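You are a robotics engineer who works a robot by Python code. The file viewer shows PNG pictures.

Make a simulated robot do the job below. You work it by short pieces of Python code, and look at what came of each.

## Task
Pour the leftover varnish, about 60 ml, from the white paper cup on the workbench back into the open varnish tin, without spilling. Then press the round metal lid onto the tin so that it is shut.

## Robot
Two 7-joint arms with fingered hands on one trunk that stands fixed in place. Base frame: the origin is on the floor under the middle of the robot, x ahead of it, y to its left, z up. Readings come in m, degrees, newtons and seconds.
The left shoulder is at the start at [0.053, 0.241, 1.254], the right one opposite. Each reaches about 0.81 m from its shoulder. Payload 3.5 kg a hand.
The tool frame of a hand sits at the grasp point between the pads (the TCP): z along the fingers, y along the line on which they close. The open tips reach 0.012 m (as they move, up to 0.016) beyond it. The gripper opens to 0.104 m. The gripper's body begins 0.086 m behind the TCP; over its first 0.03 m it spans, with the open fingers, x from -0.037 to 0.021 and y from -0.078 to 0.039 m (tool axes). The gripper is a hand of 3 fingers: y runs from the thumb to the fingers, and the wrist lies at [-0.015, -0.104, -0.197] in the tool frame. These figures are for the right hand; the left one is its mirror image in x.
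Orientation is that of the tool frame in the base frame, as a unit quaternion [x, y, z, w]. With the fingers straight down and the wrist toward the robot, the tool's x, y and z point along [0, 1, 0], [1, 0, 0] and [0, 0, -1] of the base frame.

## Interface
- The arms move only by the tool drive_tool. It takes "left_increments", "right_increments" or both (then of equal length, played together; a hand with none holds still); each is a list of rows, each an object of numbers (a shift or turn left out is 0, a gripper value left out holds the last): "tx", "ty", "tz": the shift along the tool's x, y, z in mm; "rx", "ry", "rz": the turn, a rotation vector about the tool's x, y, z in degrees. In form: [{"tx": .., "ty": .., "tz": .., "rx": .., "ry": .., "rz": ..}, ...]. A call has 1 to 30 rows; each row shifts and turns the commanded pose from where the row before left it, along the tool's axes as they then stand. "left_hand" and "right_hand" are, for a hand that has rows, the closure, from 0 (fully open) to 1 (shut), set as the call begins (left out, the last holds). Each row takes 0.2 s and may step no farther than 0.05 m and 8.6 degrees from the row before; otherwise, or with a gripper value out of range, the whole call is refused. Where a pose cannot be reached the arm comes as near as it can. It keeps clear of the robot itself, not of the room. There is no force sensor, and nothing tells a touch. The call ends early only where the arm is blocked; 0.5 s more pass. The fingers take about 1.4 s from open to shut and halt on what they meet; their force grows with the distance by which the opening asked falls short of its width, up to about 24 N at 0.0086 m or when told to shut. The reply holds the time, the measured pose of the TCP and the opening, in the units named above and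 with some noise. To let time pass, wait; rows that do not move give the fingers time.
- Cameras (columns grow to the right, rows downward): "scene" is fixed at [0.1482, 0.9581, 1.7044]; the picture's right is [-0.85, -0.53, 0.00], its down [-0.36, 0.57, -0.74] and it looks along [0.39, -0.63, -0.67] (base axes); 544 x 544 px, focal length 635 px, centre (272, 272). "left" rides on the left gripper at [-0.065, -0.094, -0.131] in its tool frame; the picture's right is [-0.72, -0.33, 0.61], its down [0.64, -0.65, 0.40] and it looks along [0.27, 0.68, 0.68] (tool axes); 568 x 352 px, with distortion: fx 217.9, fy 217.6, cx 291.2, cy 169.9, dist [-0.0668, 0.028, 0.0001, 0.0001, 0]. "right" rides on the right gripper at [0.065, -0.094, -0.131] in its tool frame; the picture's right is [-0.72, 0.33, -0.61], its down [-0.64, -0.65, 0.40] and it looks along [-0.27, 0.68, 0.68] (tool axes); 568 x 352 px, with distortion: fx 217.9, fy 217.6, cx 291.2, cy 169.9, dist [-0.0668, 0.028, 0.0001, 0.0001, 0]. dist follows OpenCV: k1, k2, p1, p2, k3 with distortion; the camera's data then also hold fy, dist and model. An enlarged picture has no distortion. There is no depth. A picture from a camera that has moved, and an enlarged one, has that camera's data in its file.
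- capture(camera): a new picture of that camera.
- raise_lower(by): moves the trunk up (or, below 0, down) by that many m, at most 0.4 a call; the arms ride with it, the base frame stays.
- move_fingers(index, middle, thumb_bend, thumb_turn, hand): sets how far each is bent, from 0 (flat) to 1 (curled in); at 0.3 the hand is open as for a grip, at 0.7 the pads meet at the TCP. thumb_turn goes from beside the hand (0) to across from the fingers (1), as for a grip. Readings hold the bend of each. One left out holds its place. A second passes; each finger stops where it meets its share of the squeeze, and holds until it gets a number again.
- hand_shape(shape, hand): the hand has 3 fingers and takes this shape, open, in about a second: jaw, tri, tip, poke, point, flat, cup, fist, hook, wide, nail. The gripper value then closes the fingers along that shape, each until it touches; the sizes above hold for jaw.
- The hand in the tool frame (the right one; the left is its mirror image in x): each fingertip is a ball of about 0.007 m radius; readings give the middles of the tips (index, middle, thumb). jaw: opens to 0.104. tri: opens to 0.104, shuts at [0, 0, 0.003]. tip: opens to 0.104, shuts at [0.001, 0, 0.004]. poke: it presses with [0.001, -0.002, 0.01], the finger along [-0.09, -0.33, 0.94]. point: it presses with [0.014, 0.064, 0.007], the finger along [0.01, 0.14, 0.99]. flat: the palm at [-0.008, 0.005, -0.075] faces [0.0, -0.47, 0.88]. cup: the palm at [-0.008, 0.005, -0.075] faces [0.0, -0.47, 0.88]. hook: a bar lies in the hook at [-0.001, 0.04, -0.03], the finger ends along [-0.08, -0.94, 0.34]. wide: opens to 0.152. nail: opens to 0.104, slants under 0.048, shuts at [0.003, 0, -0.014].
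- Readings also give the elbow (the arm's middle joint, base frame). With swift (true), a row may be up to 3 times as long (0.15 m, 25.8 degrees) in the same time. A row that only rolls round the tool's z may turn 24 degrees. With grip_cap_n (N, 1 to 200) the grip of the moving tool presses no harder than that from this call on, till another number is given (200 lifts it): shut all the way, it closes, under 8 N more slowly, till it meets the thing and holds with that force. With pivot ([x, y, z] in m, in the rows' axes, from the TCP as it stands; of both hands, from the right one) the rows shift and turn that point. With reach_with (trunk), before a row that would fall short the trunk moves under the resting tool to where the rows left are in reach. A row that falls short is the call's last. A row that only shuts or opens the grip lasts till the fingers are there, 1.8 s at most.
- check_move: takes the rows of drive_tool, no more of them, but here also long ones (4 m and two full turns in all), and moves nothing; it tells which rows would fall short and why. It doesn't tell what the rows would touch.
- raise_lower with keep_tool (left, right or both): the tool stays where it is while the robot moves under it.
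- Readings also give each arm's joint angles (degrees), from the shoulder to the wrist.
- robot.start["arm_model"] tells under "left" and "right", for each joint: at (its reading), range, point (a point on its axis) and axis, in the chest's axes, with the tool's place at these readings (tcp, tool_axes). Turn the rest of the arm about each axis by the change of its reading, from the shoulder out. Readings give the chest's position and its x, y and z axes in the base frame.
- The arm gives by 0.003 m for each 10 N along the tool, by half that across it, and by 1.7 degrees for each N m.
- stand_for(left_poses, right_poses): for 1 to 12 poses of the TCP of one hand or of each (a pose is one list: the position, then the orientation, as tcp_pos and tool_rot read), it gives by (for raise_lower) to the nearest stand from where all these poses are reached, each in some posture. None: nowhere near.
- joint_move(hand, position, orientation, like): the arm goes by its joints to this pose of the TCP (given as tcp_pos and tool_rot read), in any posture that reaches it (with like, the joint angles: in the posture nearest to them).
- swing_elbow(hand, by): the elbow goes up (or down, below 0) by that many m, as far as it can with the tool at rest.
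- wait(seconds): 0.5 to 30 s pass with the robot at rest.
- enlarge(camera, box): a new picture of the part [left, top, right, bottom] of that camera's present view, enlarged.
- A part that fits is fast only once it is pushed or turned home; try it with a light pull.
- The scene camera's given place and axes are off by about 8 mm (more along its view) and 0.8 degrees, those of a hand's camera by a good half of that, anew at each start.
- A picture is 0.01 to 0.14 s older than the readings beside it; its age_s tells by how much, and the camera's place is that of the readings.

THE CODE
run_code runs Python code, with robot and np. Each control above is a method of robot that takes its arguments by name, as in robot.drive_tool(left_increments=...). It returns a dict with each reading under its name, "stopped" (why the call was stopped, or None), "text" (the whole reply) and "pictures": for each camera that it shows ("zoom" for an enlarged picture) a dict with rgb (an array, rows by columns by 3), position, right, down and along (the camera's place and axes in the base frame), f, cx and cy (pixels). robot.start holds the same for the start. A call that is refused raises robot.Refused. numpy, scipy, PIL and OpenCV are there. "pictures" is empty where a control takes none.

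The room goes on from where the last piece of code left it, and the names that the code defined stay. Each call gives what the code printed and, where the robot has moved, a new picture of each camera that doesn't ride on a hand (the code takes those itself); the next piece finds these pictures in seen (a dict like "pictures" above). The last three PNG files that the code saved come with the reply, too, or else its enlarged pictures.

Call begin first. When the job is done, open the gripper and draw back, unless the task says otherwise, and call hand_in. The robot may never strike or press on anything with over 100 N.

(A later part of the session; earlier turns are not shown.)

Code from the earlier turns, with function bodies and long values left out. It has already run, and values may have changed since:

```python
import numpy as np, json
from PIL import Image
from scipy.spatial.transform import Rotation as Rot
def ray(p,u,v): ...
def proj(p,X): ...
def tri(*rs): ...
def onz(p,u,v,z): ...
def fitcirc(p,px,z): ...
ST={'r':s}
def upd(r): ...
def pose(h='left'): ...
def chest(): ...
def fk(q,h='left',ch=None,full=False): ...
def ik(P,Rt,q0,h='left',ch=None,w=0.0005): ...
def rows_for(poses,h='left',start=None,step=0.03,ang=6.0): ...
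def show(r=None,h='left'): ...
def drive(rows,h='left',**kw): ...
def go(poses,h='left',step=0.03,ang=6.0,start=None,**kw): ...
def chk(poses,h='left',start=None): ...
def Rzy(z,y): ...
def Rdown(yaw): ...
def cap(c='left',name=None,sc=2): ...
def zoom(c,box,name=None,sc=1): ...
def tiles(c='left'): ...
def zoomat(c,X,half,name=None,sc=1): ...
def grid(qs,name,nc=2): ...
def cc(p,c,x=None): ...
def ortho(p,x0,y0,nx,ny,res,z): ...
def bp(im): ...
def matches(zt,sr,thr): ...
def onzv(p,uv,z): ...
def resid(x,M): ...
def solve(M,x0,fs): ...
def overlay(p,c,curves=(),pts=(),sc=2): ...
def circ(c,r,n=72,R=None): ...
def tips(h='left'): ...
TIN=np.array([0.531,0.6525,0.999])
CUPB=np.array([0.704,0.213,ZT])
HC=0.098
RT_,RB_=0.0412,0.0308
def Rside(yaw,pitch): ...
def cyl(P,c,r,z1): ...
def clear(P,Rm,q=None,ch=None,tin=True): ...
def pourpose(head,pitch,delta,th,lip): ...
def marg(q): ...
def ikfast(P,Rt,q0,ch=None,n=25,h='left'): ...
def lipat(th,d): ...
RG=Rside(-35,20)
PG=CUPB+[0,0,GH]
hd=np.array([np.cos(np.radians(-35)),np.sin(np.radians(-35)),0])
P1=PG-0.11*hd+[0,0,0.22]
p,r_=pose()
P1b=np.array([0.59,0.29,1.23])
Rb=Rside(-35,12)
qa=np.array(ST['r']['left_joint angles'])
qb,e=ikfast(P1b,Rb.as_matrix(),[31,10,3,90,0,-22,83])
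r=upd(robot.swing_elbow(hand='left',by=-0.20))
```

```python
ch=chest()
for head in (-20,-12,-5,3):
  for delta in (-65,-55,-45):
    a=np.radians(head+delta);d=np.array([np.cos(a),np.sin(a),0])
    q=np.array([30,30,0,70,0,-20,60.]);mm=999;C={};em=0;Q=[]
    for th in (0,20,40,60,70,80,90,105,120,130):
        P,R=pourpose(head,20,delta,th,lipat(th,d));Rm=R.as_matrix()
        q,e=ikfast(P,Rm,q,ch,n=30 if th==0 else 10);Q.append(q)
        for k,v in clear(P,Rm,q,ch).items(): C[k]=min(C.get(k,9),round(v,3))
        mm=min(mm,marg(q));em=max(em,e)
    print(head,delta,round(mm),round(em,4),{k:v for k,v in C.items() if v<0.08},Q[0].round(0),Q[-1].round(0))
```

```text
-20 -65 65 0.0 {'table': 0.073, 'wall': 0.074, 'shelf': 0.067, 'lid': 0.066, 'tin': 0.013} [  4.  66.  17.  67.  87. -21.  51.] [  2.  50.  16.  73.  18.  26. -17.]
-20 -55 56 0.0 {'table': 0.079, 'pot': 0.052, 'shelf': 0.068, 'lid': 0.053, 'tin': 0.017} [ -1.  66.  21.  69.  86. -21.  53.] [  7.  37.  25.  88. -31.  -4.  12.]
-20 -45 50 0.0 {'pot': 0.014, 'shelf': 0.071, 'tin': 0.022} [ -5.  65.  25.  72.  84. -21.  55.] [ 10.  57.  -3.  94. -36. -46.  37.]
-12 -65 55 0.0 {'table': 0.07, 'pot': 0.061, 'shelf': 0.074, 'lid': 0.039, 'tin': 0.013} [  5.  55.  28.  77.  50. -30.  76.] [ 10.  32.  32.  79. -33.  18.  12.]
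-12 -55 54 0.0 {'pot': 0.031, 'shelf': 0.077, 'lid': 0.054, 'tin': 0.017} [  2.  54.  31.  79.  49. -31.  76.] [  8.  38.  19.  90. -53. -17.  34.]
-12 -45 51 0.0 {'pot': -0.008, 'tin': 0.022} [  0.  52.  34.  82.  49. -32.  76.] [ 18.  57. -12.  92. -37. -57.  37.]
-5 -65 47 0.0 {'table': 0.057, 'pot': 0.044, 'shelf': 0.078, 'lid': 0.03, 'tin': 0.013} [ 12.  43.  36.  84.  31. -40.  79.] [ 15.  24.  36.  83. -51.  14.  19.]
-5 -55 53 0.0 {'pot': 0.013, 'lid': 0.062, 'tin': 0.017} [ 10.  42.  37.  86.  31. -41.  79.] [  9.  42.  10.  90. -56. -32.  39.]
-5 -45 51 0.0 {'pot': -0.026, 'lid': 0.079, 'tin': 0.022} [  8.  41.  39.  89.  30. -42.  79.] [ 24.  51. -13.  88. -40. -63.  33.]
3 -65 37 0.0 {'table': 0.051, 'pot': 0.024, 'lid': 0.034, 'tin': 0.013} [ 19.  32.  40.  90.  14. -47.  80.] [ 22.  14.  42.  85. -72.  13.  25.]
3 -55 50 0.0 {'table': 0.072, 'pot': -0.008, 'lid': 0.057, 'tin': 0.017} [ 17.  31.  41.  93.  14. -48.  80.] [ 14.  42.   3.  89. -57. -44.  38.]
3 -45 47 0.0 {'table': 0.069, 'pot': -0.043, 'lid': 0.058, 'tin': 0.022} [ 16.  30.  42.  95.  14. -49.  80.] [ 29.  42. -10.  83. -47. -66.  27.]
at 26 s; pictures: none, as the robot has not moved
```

```python
HEAD,DEL,PIT=-20,-58,20
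dP=np.array([np.cos(np.radians(HEAD+DEL)),np.sin(np.radians(HEAD+DEL)),0])
PP=lambda th,dz=0:pourpose(HEAD,PIT,DEL,th,lipat(th,dP)+[0,0,dz])
for P,R in [([0.50,0.02,1.25],Rdown(60)),([0.50,0.05,1.2],Rside(55,55)*Rot.from_euler('z',0,degrees=True)),([0.50,0.05,1.2],Rzy([0.6,0.5,-0.6],[0,1,0.5]))]:
    chk([(P,R)],'right')
    print('cam along',R.apply([-0.27,0.68,0.68]),'cam pos',P+R.apply([0.065,-0.094,-0.131]))
path=[(PP(0)[0]+[0,0,0.12],PP(0)[1])]+[PP(t,0.02) for t in (0,20,40,60,70,80,90,105,120,130)]
chk(path)
```

```text
every row is in reach
right fingertips at the last pose, as now bent (base frame): [[0.525, 0.073, 1.247], [0.54, 0.065, 1.246], [0.472, -0.032, 1.248]]
cam along [ 0.5738  0.4539 -0.68  ] cam pos [ 0.3967 -0.0289  1.381 ]
right hand would fall short: row 1 (row 1: joint 7 at its end (1 is at the shoulder); short by 0.038 m and 76.0 degrees; another posture of the arm reaches the last pose; with reach_with the robot looks for a place from which the rows are in reach)
right fingertips at the last pose, as now bent (base frame): [[0.452, 0.08, 1.194], [0.46, 0.092, 1.203], [0.55, 0.016, 1.198]]
cam along [-0.2065  0.8907 -0.4022] cam pos [ 0.5034 -0.1091  1.27  ]
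every row is in reach
right fingertips at the last pose, as now bent (base frame): [[0.492, 0.1, 1.227], [0.506, 0.096, 1.237], [0.509, 0.002, 1.165]]
cam along [0.5497 0.8251 0.1211] cam pos [ 0.3797 -0.0752  1.1905]
every row is in reach
left fingertips at the last pose, as now bent (base frame): [[0.572, 0.631, 1.134], [0.567, 0.64, 1.148], [0.496, 0.683, 1.063]]
at 26 s; pictures: scene
```

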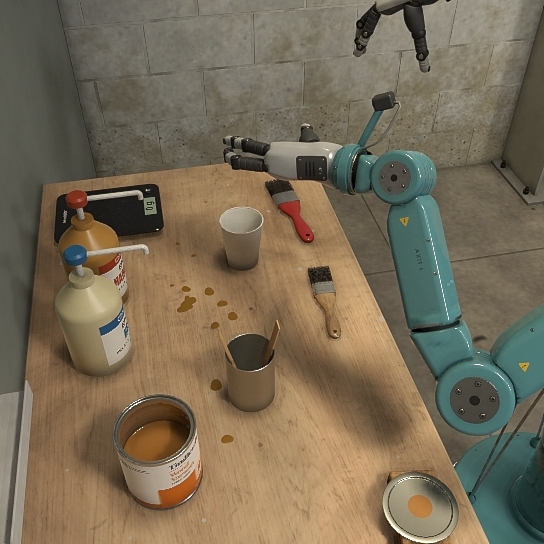

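```python
go([(PP(0)[0]+[-0.02,-0.05,0.10],PP(0)[1])],left_hand=0.29)
print(ST['r']['left_fingertips'])
go([([0.50,0.02,1.25],Rdown(72))],'right')
go([PP(0,0.02)])
upd(robot.wait(seconds=0.5));show()
CAL2=[tiles()];a_=cap('left');b_=cap('right')
c_=zoomat('right',TIN+[0,0,0.04],40)
grid([a_,b_,c_]+CAL2[0],'a')
```

```text
err mm [ 0.9609 -0.2375  2.5   ] deg 0.48
t 29.1 stop None pos [0.5009, 0.6543, 1.1865] rot [0.145, 0.805, -0.102, 0.566] gap 0.0746 q [0.5, 59.0, 40.4, 90.8, 58.9, -45.7, 73.6] elb [0.0633, 0.5074, 1.1126] chest [0.0331, 0.0005, 1.2548]
[[-0.0057, 0.0433, 0.0042], [0.0111, 0.0446, 0.0041], [-0.0005, -0.0452, 0.003]]
err mm [ 6.4 -2.5  1.2] deg 13.22
t 31.7 stop None pos [0.5064, 0.0175, 1.2512] rot [0.269, 0.963, 0.003, -0.002] gap 0.1036 q [105.6, 15.5, -66.5, 79.2, -89.3, 80.6, -172.3] elb [0.343, -0.2938, 1.3164] chest [0.0343, -0.0007, 1.2542]
err mm [-2.0391  0.7625  0.5   ] deg 0.32
t 32.9 stop None pos [0.5179, 0.7053, 1.1045] rot [0.142, 0.805, -0.099, 0.567] gap 0.0746 q [7.8, 58.3, 28.2, 69.7, 74.4, -32.2, 51.5] elb [0.0842, 0.5063, 1.1072] chest [0.0334, 0.0001, 1.2568]
t 33.4 stop None pos [0.5181, 0.7053, 1.1044] rot [0.141, 0.806, -0.098, 0.567] gap 0.0746 q [7.7, 58.3, 28.2, 69.9, 74.0, -32.2, 52.0] elb [0.0834, 0.5049, 1.1087] chest [0.0337, 0.0002, 1.2567]
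at 33 s; pictures: scene, a.png
```

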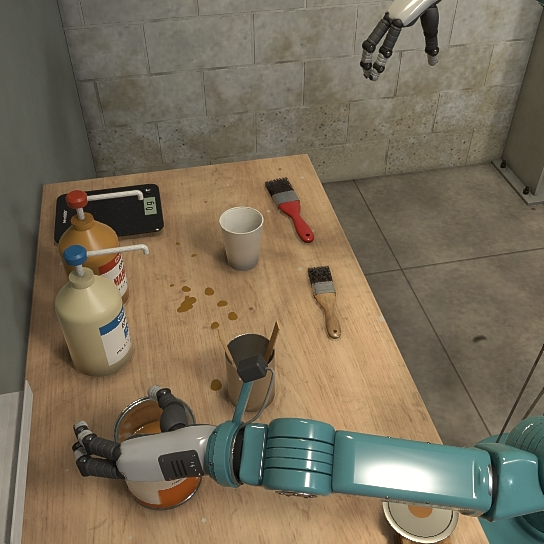

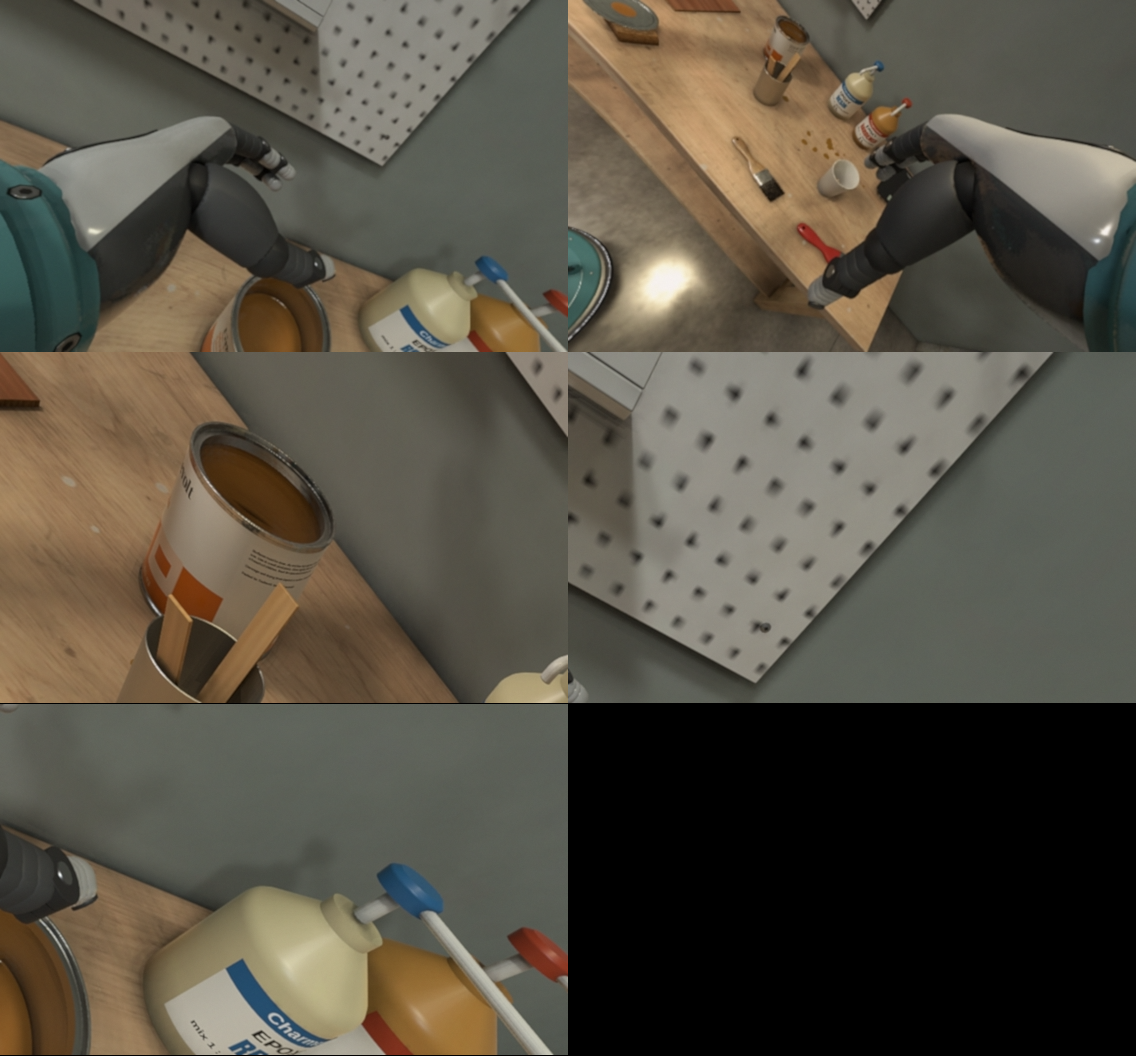

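```python
p,r_=pose('right')
go([(p+[-0.01,0,0.0],Rot.from_rotvec(np.radians(14)*np.array([1,-0.15,0]))*Rot.from_euler('z',-4,degrees=True)*r_)],'right')
ims=[]
for seq in ([20,40,60,70],[80,90],[105,120,130]):
    go([PP(t,0.02) for t in seq],ang=5)
    p,r_=pose();c=clear(p,r_.as_matrix(),ST['r']['left_joint angles']);print({k:round(v,3) for k,v in c.items() if v<0.1})
    ims+=[cap('left'),zoomat('right',TIN+[0,0,0.04],55)]
    CAL2.append([zoomat('left',[0.53,0.62,0.9],70)])
grid(ims,'a')
```

```text
err mm [ 0.3 -0.4  0.8] deg 0.47
t 34.3 stop None pos [0.497, 0.0167, 1.2518] rot [0.301, 0.946, 0.122, -0.017] gap 0.1036 q [98.4, 24.8, -62.7, 93.9, -93.4, 68.9, -161.9] elb [0.3368, -0.3465, 1.2816] chest [0.0337, -0.0001, 1.2567]
err mm [ 1.6624 -0.2832 -1.8345] deg 0.15
t 37.8 stop None pos [0.5197, 0.7132, 1.0772] rot [0.422, 0.784, 0.353, 0.286] gap 0.0746 q [4.6, 51.2, 25.5, 77.8, 27.7, -10.7, 26.7] elb [0.0765, 0.4833, 1.0762] chest [0.0337, 0.0002, 1.2567]
{'wall': 0.095, 'pot': 0.087, 'shelf': 0.07, 'tin': 0.034}
err mm [-0.4202 -1.5511 -1.    ] deg 0.32
t 39.2 stop None pos [0.5206, 0.6979, 1.0857] rot [0.476, 0.724, 0.465, 0.181] gap 0.0746 q [4.9, 46.8, 26.7, 82.2, 14.3, -7.8, 16.8] elb [0.0771, 0.4682, 1.0564] chest [0.0337, 0.0002, 1.2567]
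{'pot': 0.067, 'shelf': 0.086, 'lid': 0.088, 'tin': 0.04}
err mm [1.3647 1.032  0.1275] deg 0.39
t 41.5 stop None pos [0.5315, 0.6576, 1.1014] rot [0.542, 0.534, 0.648, -0.037] gap 0.0746 q [5.3, 40.6, 25.3, 86.4, -8.2, 2.8, -4.4] elb [0.0801, 0.4486, 1.0346] chest [0.0339, 0.0001, 1.2567]
{'table': 0.093, 'pot': 0.065, 'lid': 0.065, 'tin': 0.062}
at 41 s; pictures: scene, a.png
```

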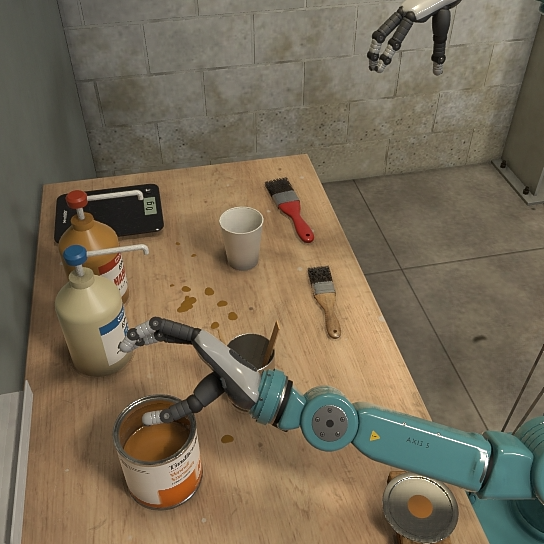

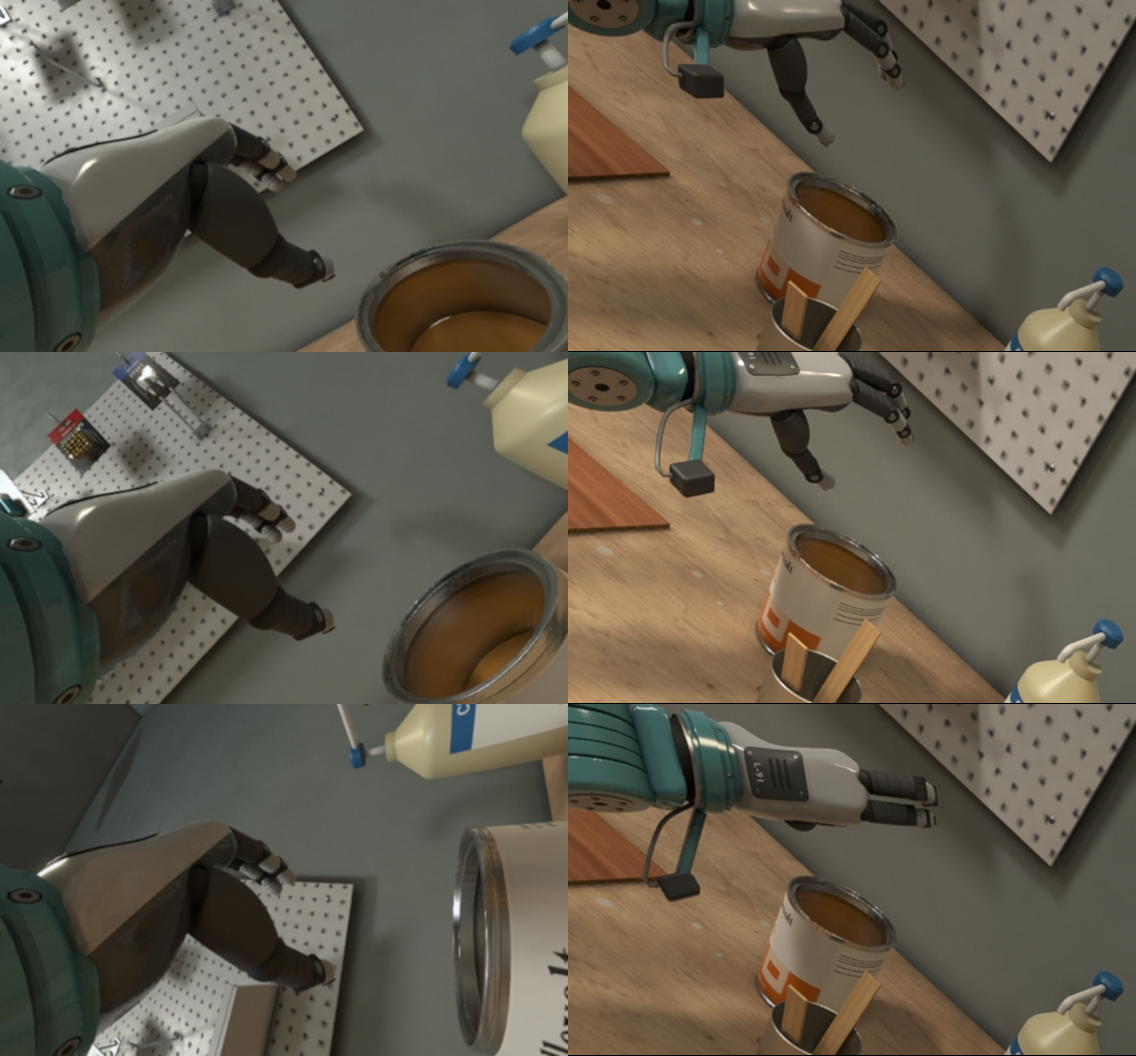

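```python
TS=zoom('left',[400,100,568,340])
Image.fromarray(overlay(TS,'left',[circ(TIN,0.054),circ(TIN,0.043)])).save('a.png')
TR=zoomat('right',TIN-[0,0,0.02],25)
Image.fromarray(overlay(TR,'right',[circ(TIN,0.054),circ(TIN,0.043)])).save('b.png')
go([PP(t,0.02) for t in (120,105,90,80,70,60,40,20,0)],ang=7)
go([(PP(0)[0]+[-0.02,-0.05,0.10],PP(0)[1]),(np.array([0.59,0.29,1.17]),RG)],left_hand=0.0)
go([(PG-0.11*hd+[0,0,0.06],RG)])
upd(robot.wait(seconds=0.5));show()
CAL2.append(tiles());CG=cap('left')
Image.fromarray(overlay(CG,'left',[circ(CUPB,RB_),circ(CUPB+[0,0,HC],RT_)])).save('c.png')
```

```text
err mm [-2.2391  0.1625  1.    ] deg 0.09
t 46.4 stop None pos [0.5177, 0.7047, 1.105] rot [0.143, 0.807, -0.1, 0.565] gap 0.0746 q [7.8, 58.2, 28.8, 70.2, 73.6, -33.1, 51.9] elb [0.0811, 0.5015, 1.1079] chest [0.0338, 0.0002, 1.2567]
err mm [ 1.7 -0.4 -1.2] deg 0.54
t 50.2 stop None pos [0.5917, 0.2896, 1.1688] rot [0.244, 0.784, -0.172, 0.544] gap 0.099 q [31.9, 38.4, -10.4, 121.8, 14.4, -68.7, 109.2] elb [0.1844, 0.4237, 1.0553] chest [0.0319, 0.0002, 1.2558]
err mm [ 3.7067  0.3066 -0.8866] deg 0.13
t 51.9 stop None pos [0.6176, 0.2764, 0.9998] rot [0.246, 0.781, -0.173, 0.548] gap 0.099 q [17.4, 27.4, -13.5, 103.1, -4.4, -39.6, 112.5] elb [0.1379, 0.3723, 0.9945] chest [0.032, 0.0001, 1.2557]
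t 52.4 stop None pos [0.6174, 0.2765, 1.0002] rot [0.246, 0.781, -0.173, 0.547] gap 0.099 q [17.4, 27.4, -13.4, 103.2, -4.4, -39.8, 112.4] elb [0.1379, 0.3723, 0.9945] chest [0.0319, 0.0001, 1.2557]
at 52 s; pictures: scene, a.png, b.png, c.png
```

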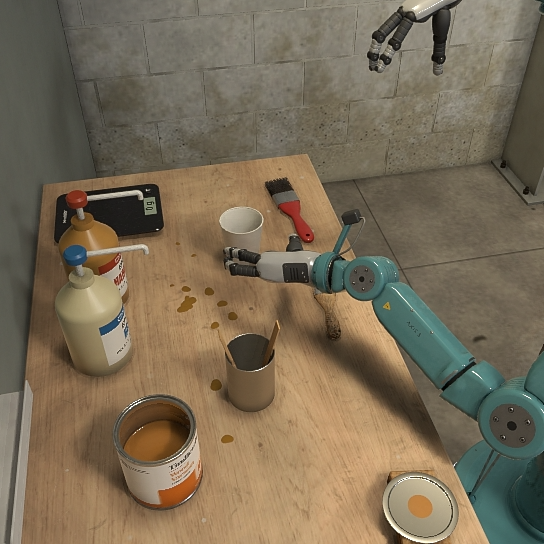

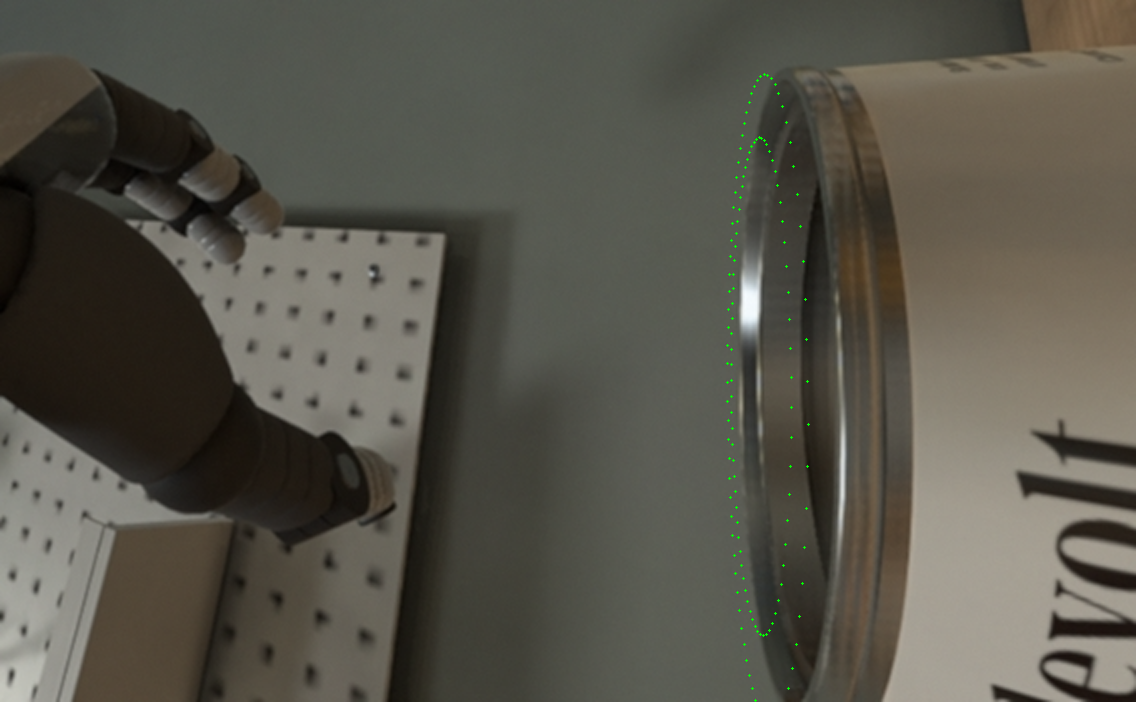

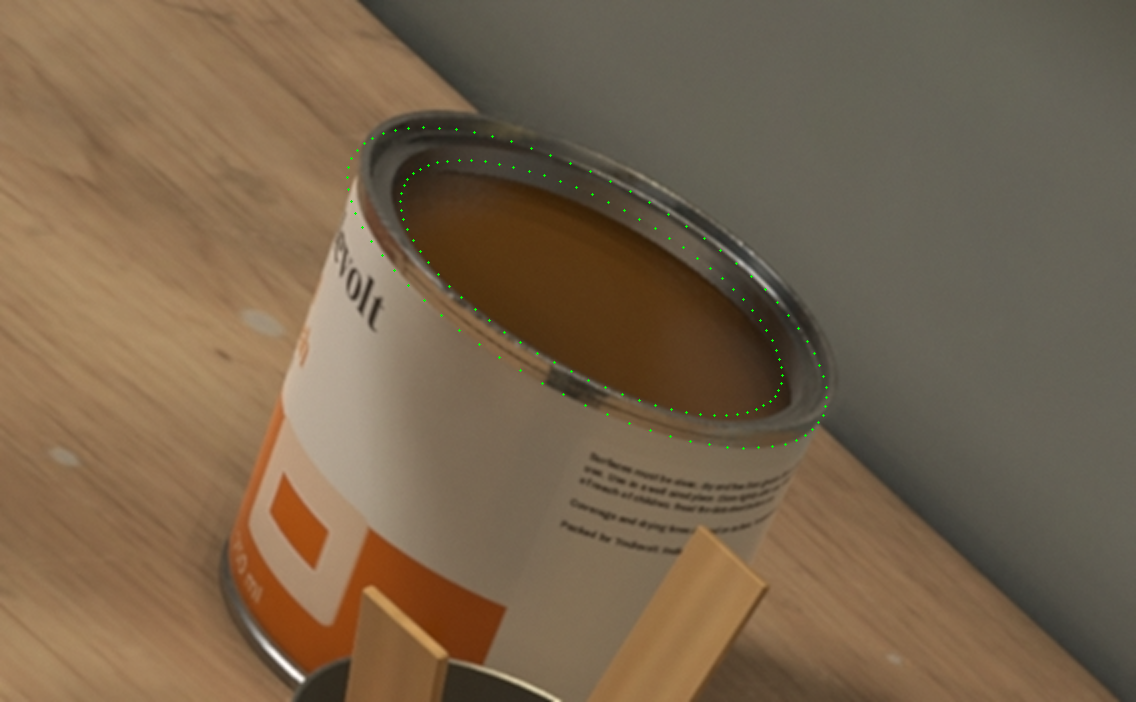

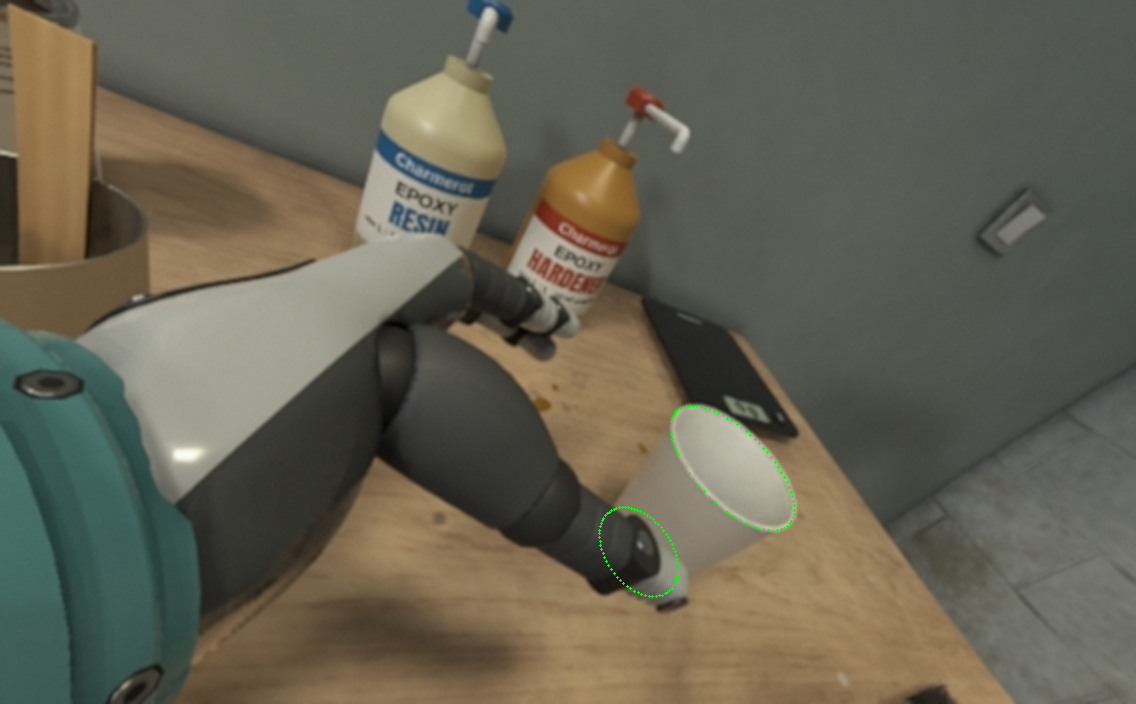

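```python
PGt=PG-0.002*hd
go([(PG-0.07*hd+[0,0,0.015],RG)],step=0.015)
go([(PGt,RG)],step=0.012)
go([(PGt,RG)])
print(ST['r']['left_fingertips'])
CG=cap('left')
Image.fromarray(overlay(CG,'left',[circ(CUPB,RB_),circ(CUPB+[0,0,HC],RT_)])).save('a.png')
q=zoomat('scene',CUPB+[0,0,0.05],60)
Image.fromarray(overlay(q,'scene',[circ(CUPB,RB_),circ(CUPB+[0,0,HC],RT_)],[(t,0.007) for t in tips()])).save('b.png')
q=zoomat('right',CUPB+[0,0,0.05],45,'c',2)
```

```text
err mm [-1.9594 -1.8504  0.1134] deg 0.13
t 53.5 stop None pos [0.6447, 0.2513, 0.9558] rot [0.246, 0.781, -0.173, 0.548] gap 0.099 q [20.9, 19.8, -15.5, 90.1, -12.4, -31.7, 114.1] elb [0.1565, 0.3362, 0.9864] chest [0.032, 0.0, 1.256]
err mm [ 1.3383  1.1528 -2.4866] deg 0.13
t 55.2 stop None pos [0.7037, 0.2153, 0.9382] rot [0.246, 0.781, -0.173, 0.548] gap 0.099 q [31.6, 9.5, -14.8, 70.5, -19.8, -24.6, 113.9] elb [0.2116, 0.2805, 0.9997] chest [0.0318, 0.0001, 1.256]
err mm [-1.4617 -0.4472  1.9134] deg 0.06
t 55.7 stop None pos [0.7009, 0.2137, 0.9426] rot [0.246, 0.781, -0.172, 0.547] gap 0.099 q [31.4, 9.6, -15.0, 71.6, -19.4, -25.5, 113.6] elb [0.2087, 0.2822, 1.0024] chest [0.0318, 0.0001, 1.2561]
[[-0.006, 0.0576, 0.0034], [0.0113, 0.0591, 0.0036], [0.0005, -0.0598, 0.0008]]
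at 56 s; pictures: scene, a.png, b.png, c.png
```

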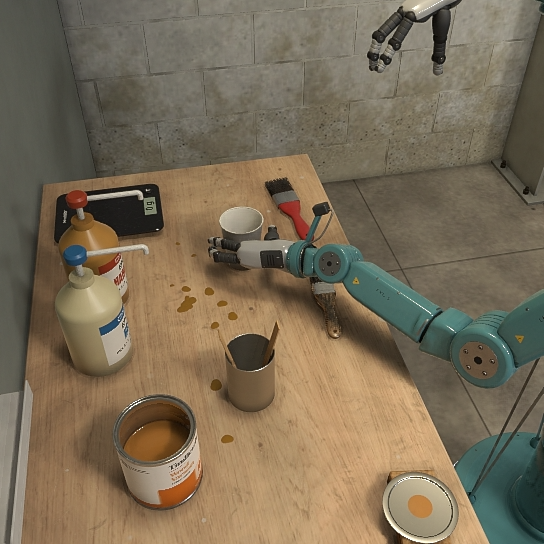

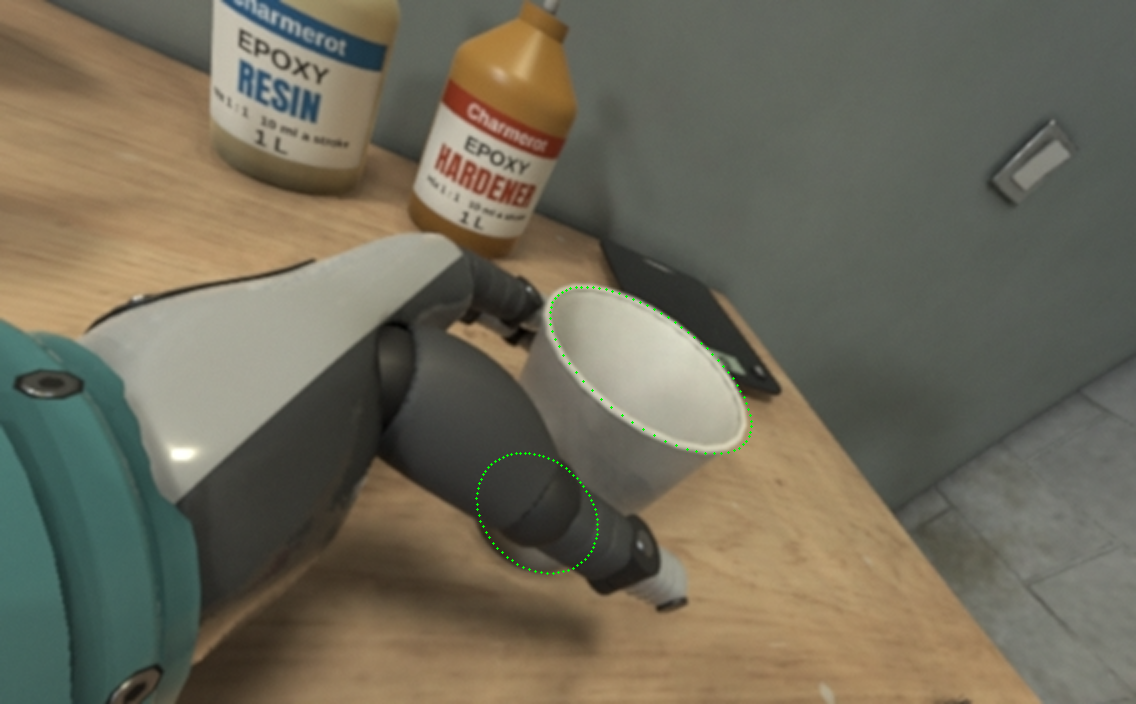

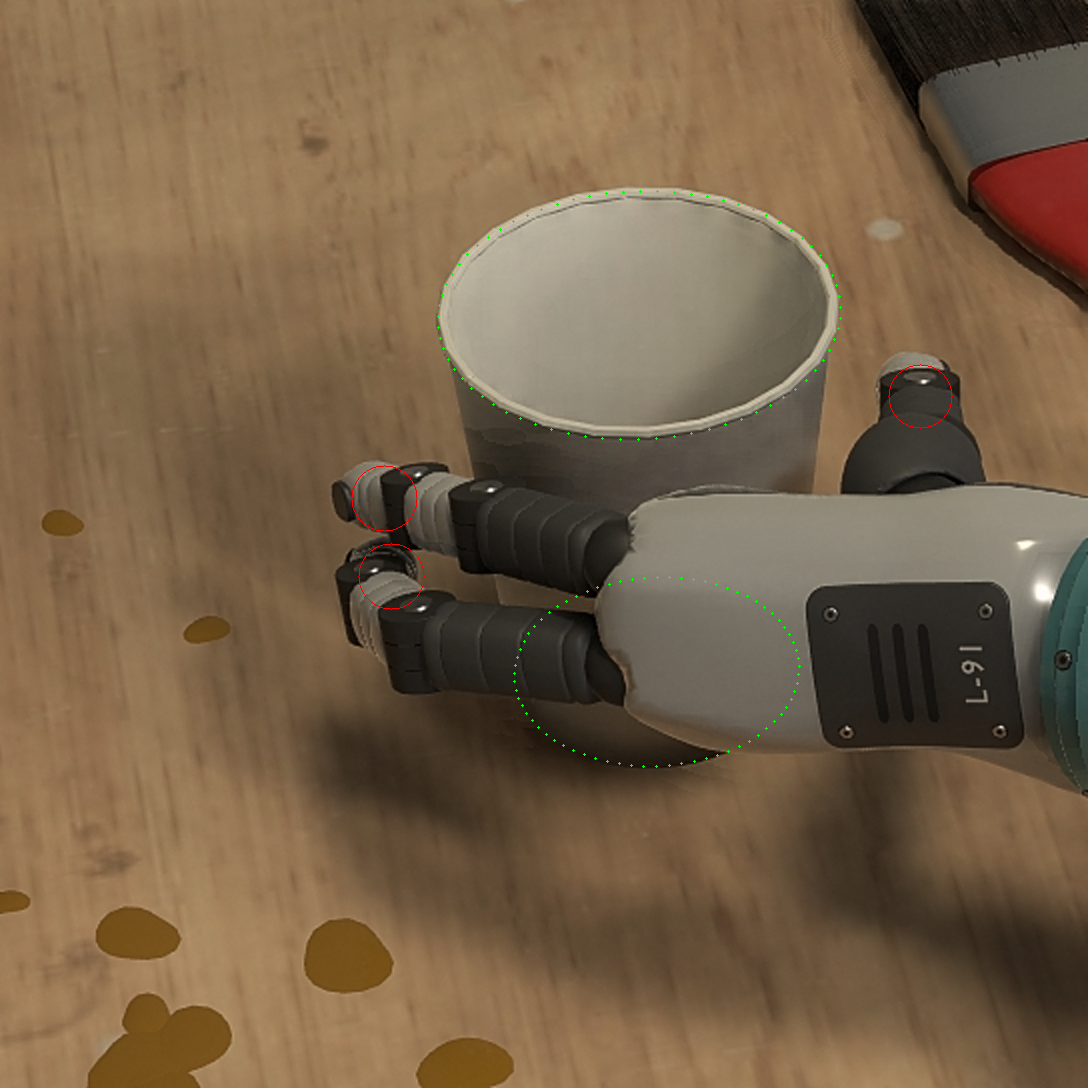

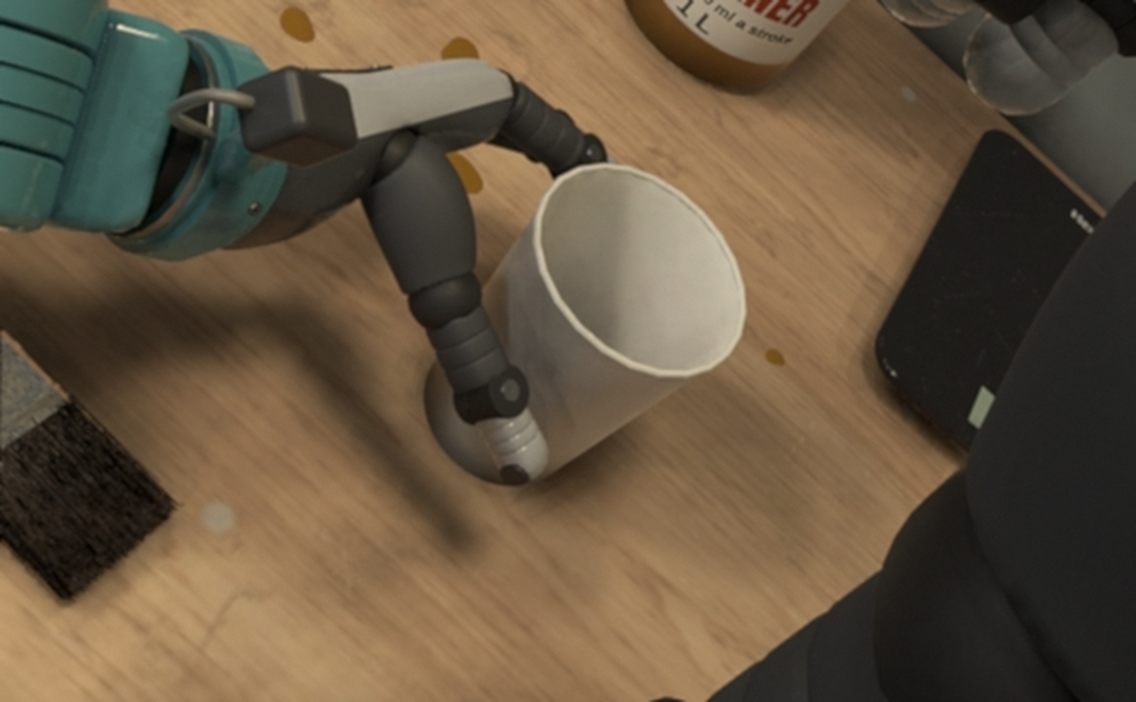

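```python
r=robot.check_move(left_increments=[{'tx':0}]);print(r['text']);print(tips())
r=upd(robot.drive_tool(left_increments=[{'tx':0}],left_hand=1.0,grip_cap_n=6));show();print(r['left_fingertips'],r['left_bend'])
r=upd(robot.wait(seconds=1.0));show();print(r['left_fingertips'],r['left_bend'])
CG=cap('left')
Image.fromarray(overlay(CG,'left',[circ(CUPB,RB_),circ(CUPB+[0,0,HC],RT_)])).save('a.png')
q=zoomat('scene',CUPB+[0,0,0.05],60)
Image.fromarray(overlay(q,'scene',[circ(CUPB,RB_),circ(CUPB+[0,0,HC],RT_)],[(t,0.007) for t in tips()])).save('b.png')
q=zoomat('right',CUPB+[0,0,0.05],45,'c',2)
```

```text
every row is in reach
left fingertips at the last pose, as now bent (base frame): [[0.738, 0.26, 0.947], [0.735, 0.263, 0.931], [0.667, 0.165, 0.942]]
[[0.7382 0.2579 0.9471]
 [0.7344 0.2624 0.9308]
 [0.6671 0.1644 0.9418]]
t 57.8 stop None pos [0.701, 0.2137, 0.9424] rot [0.246, 0.781, -0.172, 0.547] gap 0.0735 q [31.4, 9.6, -15.0, 71.6, -19.5, -25.4, 113.6] elb [0.2111, 0.2843, 1.0001] chest [0.0319, 0.0001, 1.256]
[[-0.0069, 0.0499, 0.005], [0.0115, 0.0411, 0.0041], [0.0001, -0.0376, 0.0033]] [0.35, 0.44, 0.45, 0.99]
t 58.8 stop None pos [0.701, 0.2137, 0.9424] rot [0.246, 0.781, -0.172, 0.547] gap 0.0721 q [31.4, 9.6, -15.0, 71.6, -19.5, -25.4, 113.6] elb [0.2111, 0.2843, 1.0001] chest [0.0319, 0.0001, 1.256]
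[[-0.0057, 0.0488, 0.0059], [0.0112, 0.0387, 0.0037], [0.0001, -0.0376, 0.0033]] [0.35, 0.45, 0.46, 0.99]
at 59 s; pictures: scene, a.png, b.png, c.png
```

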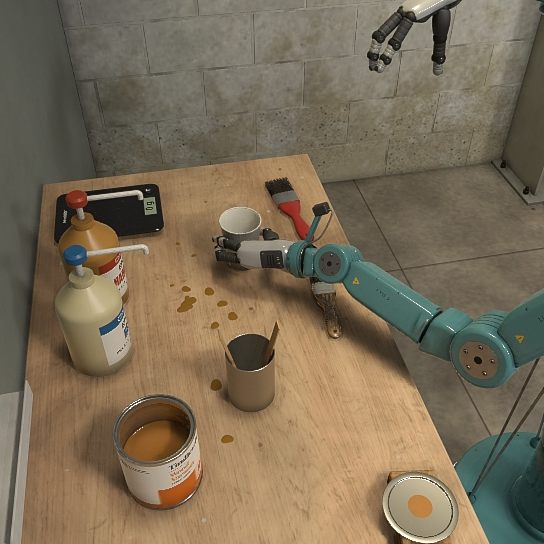

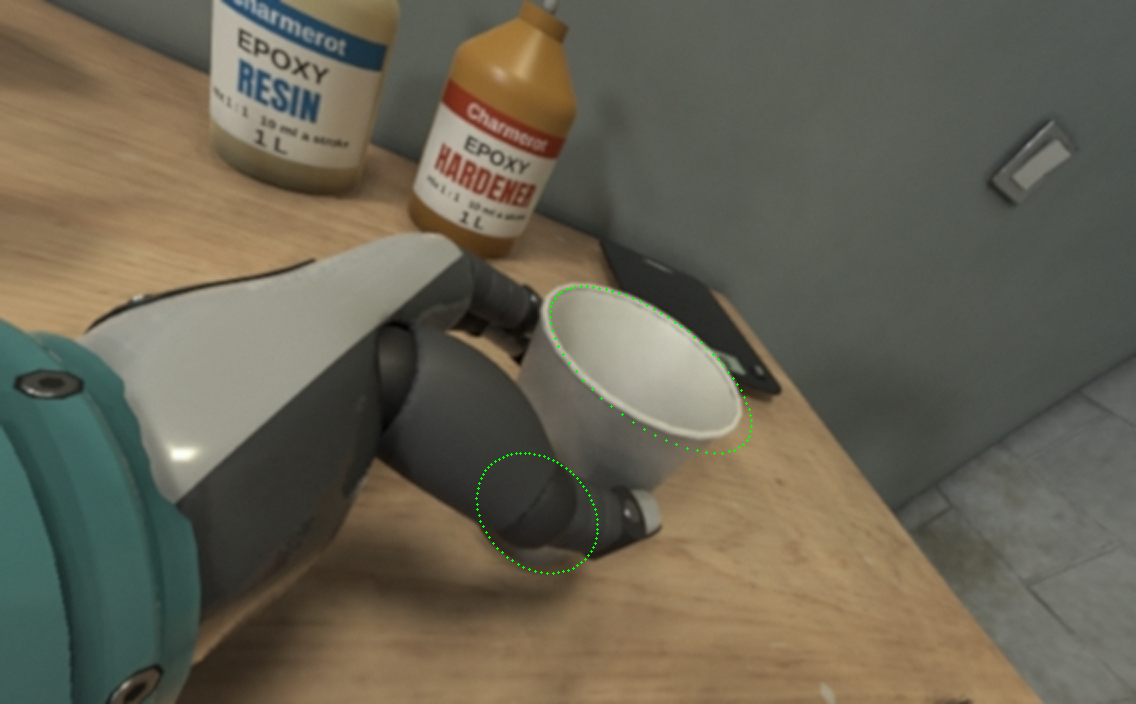

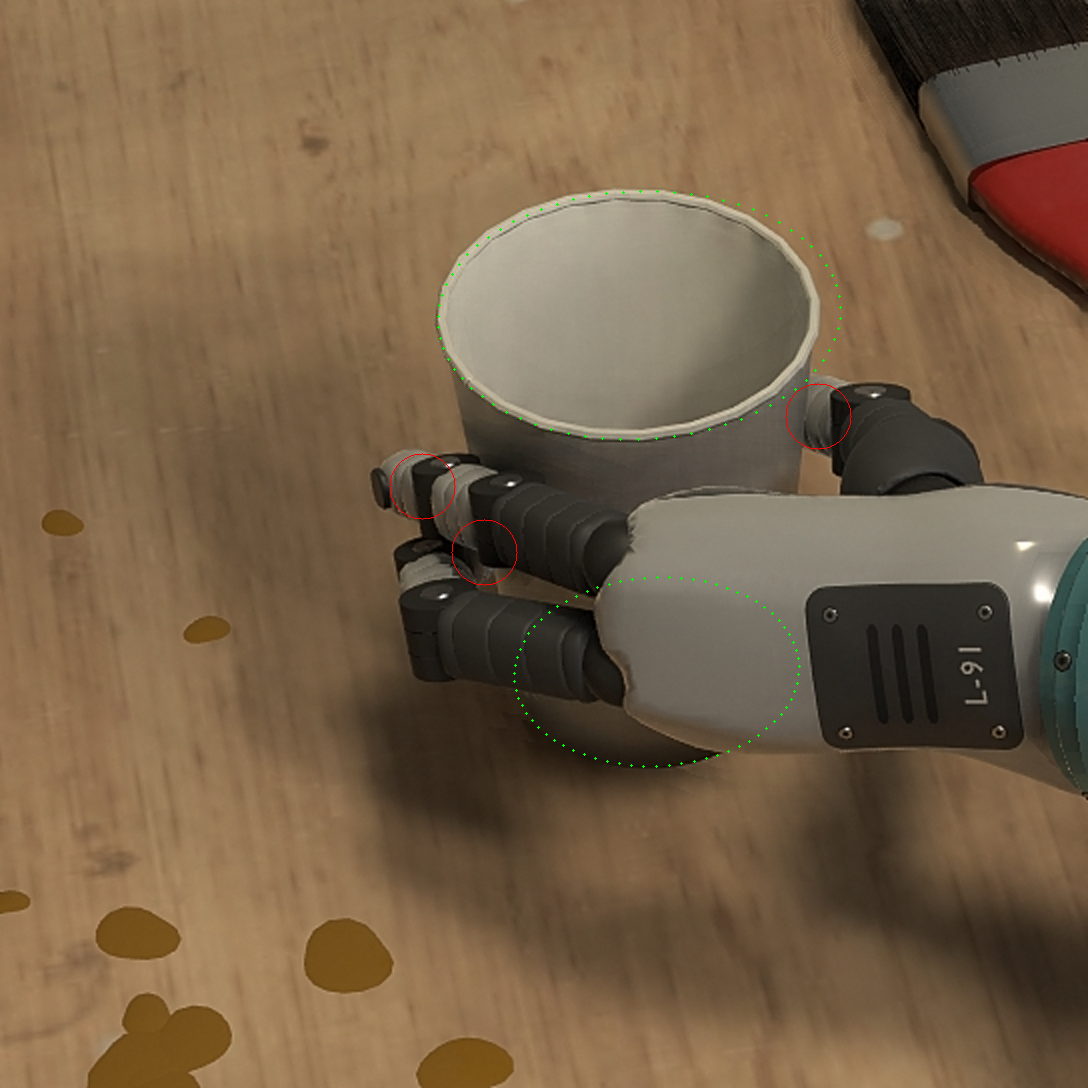

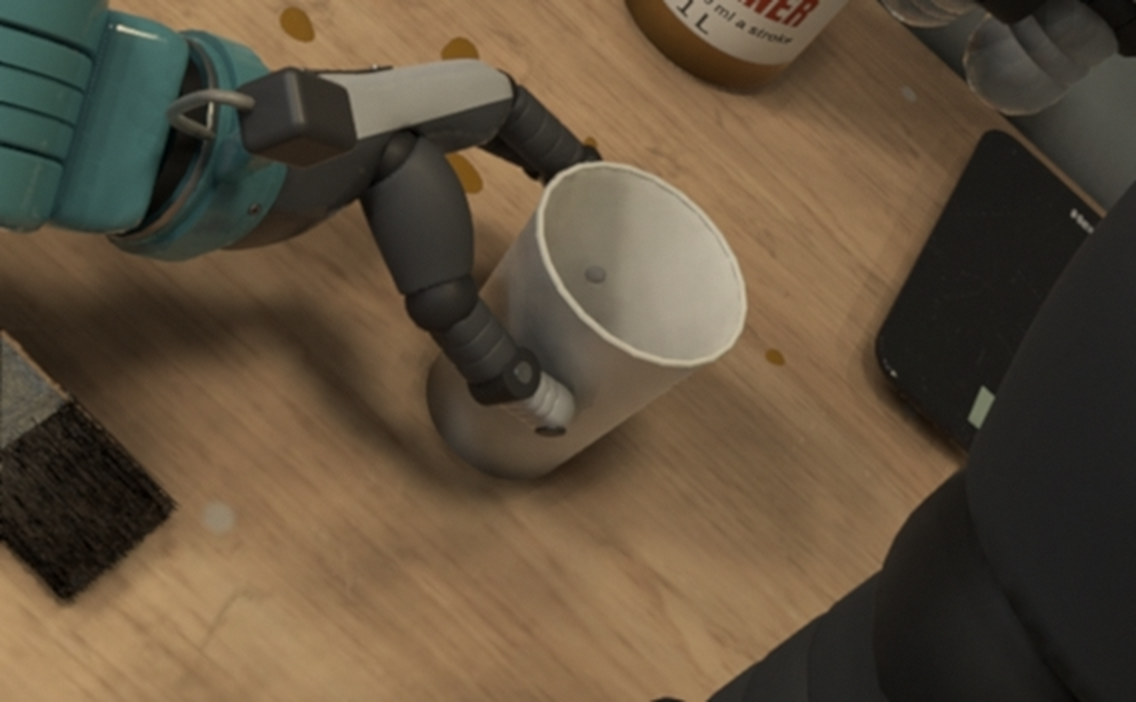

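```python
r=upd(robot.drive_tool(left_increments=[{'tx':0}]*3,left_hand=1.0,grip_cap_n=4));show();print(r['left_fingertips'],r['left_bend'])
r=upd(robot.wait(seconds=1.5));show();print(r['left_fingertips'],r['left_bend'])
q=zoomat('scene',CUPB+[0,0.01,0.07],45)
Image.fromarray(overlay(q,'scene',[circ(CUPB+[0,0,HC],RT_)],[(t,0.007) for t in tips()])).save('b.png')
q=zoomat('left',tips()[0],40,'a',2)
q=zoomat('right',CUPB+[0,0,0.05],35,'c',2)
```

```text
t 59.7 stop None pos [0.701, 0.2137, 0.9424] rot [0.246, 0.781, -0.172, 0.547] gap 0.0722 q [31.4, 9.6, -15.0, 71.6, -19.5, -25.4, 113.6] elb [0.2079, 0.2838, 0.9959] chest [0.0319, 0.0001, 1.256]
[[-0.0057, 0.0488, 0.0059], [0.0112, 0.0387, 0.0037], [0.0001, -0.0376, 0.0033]] [0.35, 0.45, 0.45, 1.0]
t 61.2 stop None pos [0.701, 0.2137, 0.9424] rot [0.246, 0.781, -0.172, 0.547] gap 0.0723 q [31.4, 9.6, -15.0, 71.6, -19.5, -25.4, 113.6] elb [0.2107, 0.2838, 0.9978] chest [0.0319, 0.0001, 1.256]
[[-0.0057, 0.0488, 0.0059], [0.0112, 0.0387, 0.0037], [0.0001, -0.0376, 0.0033]] [0.35, 0.45, 0.45, 1.0]
at 61 s; pictures: scene, b.png, a.png, c.png
```

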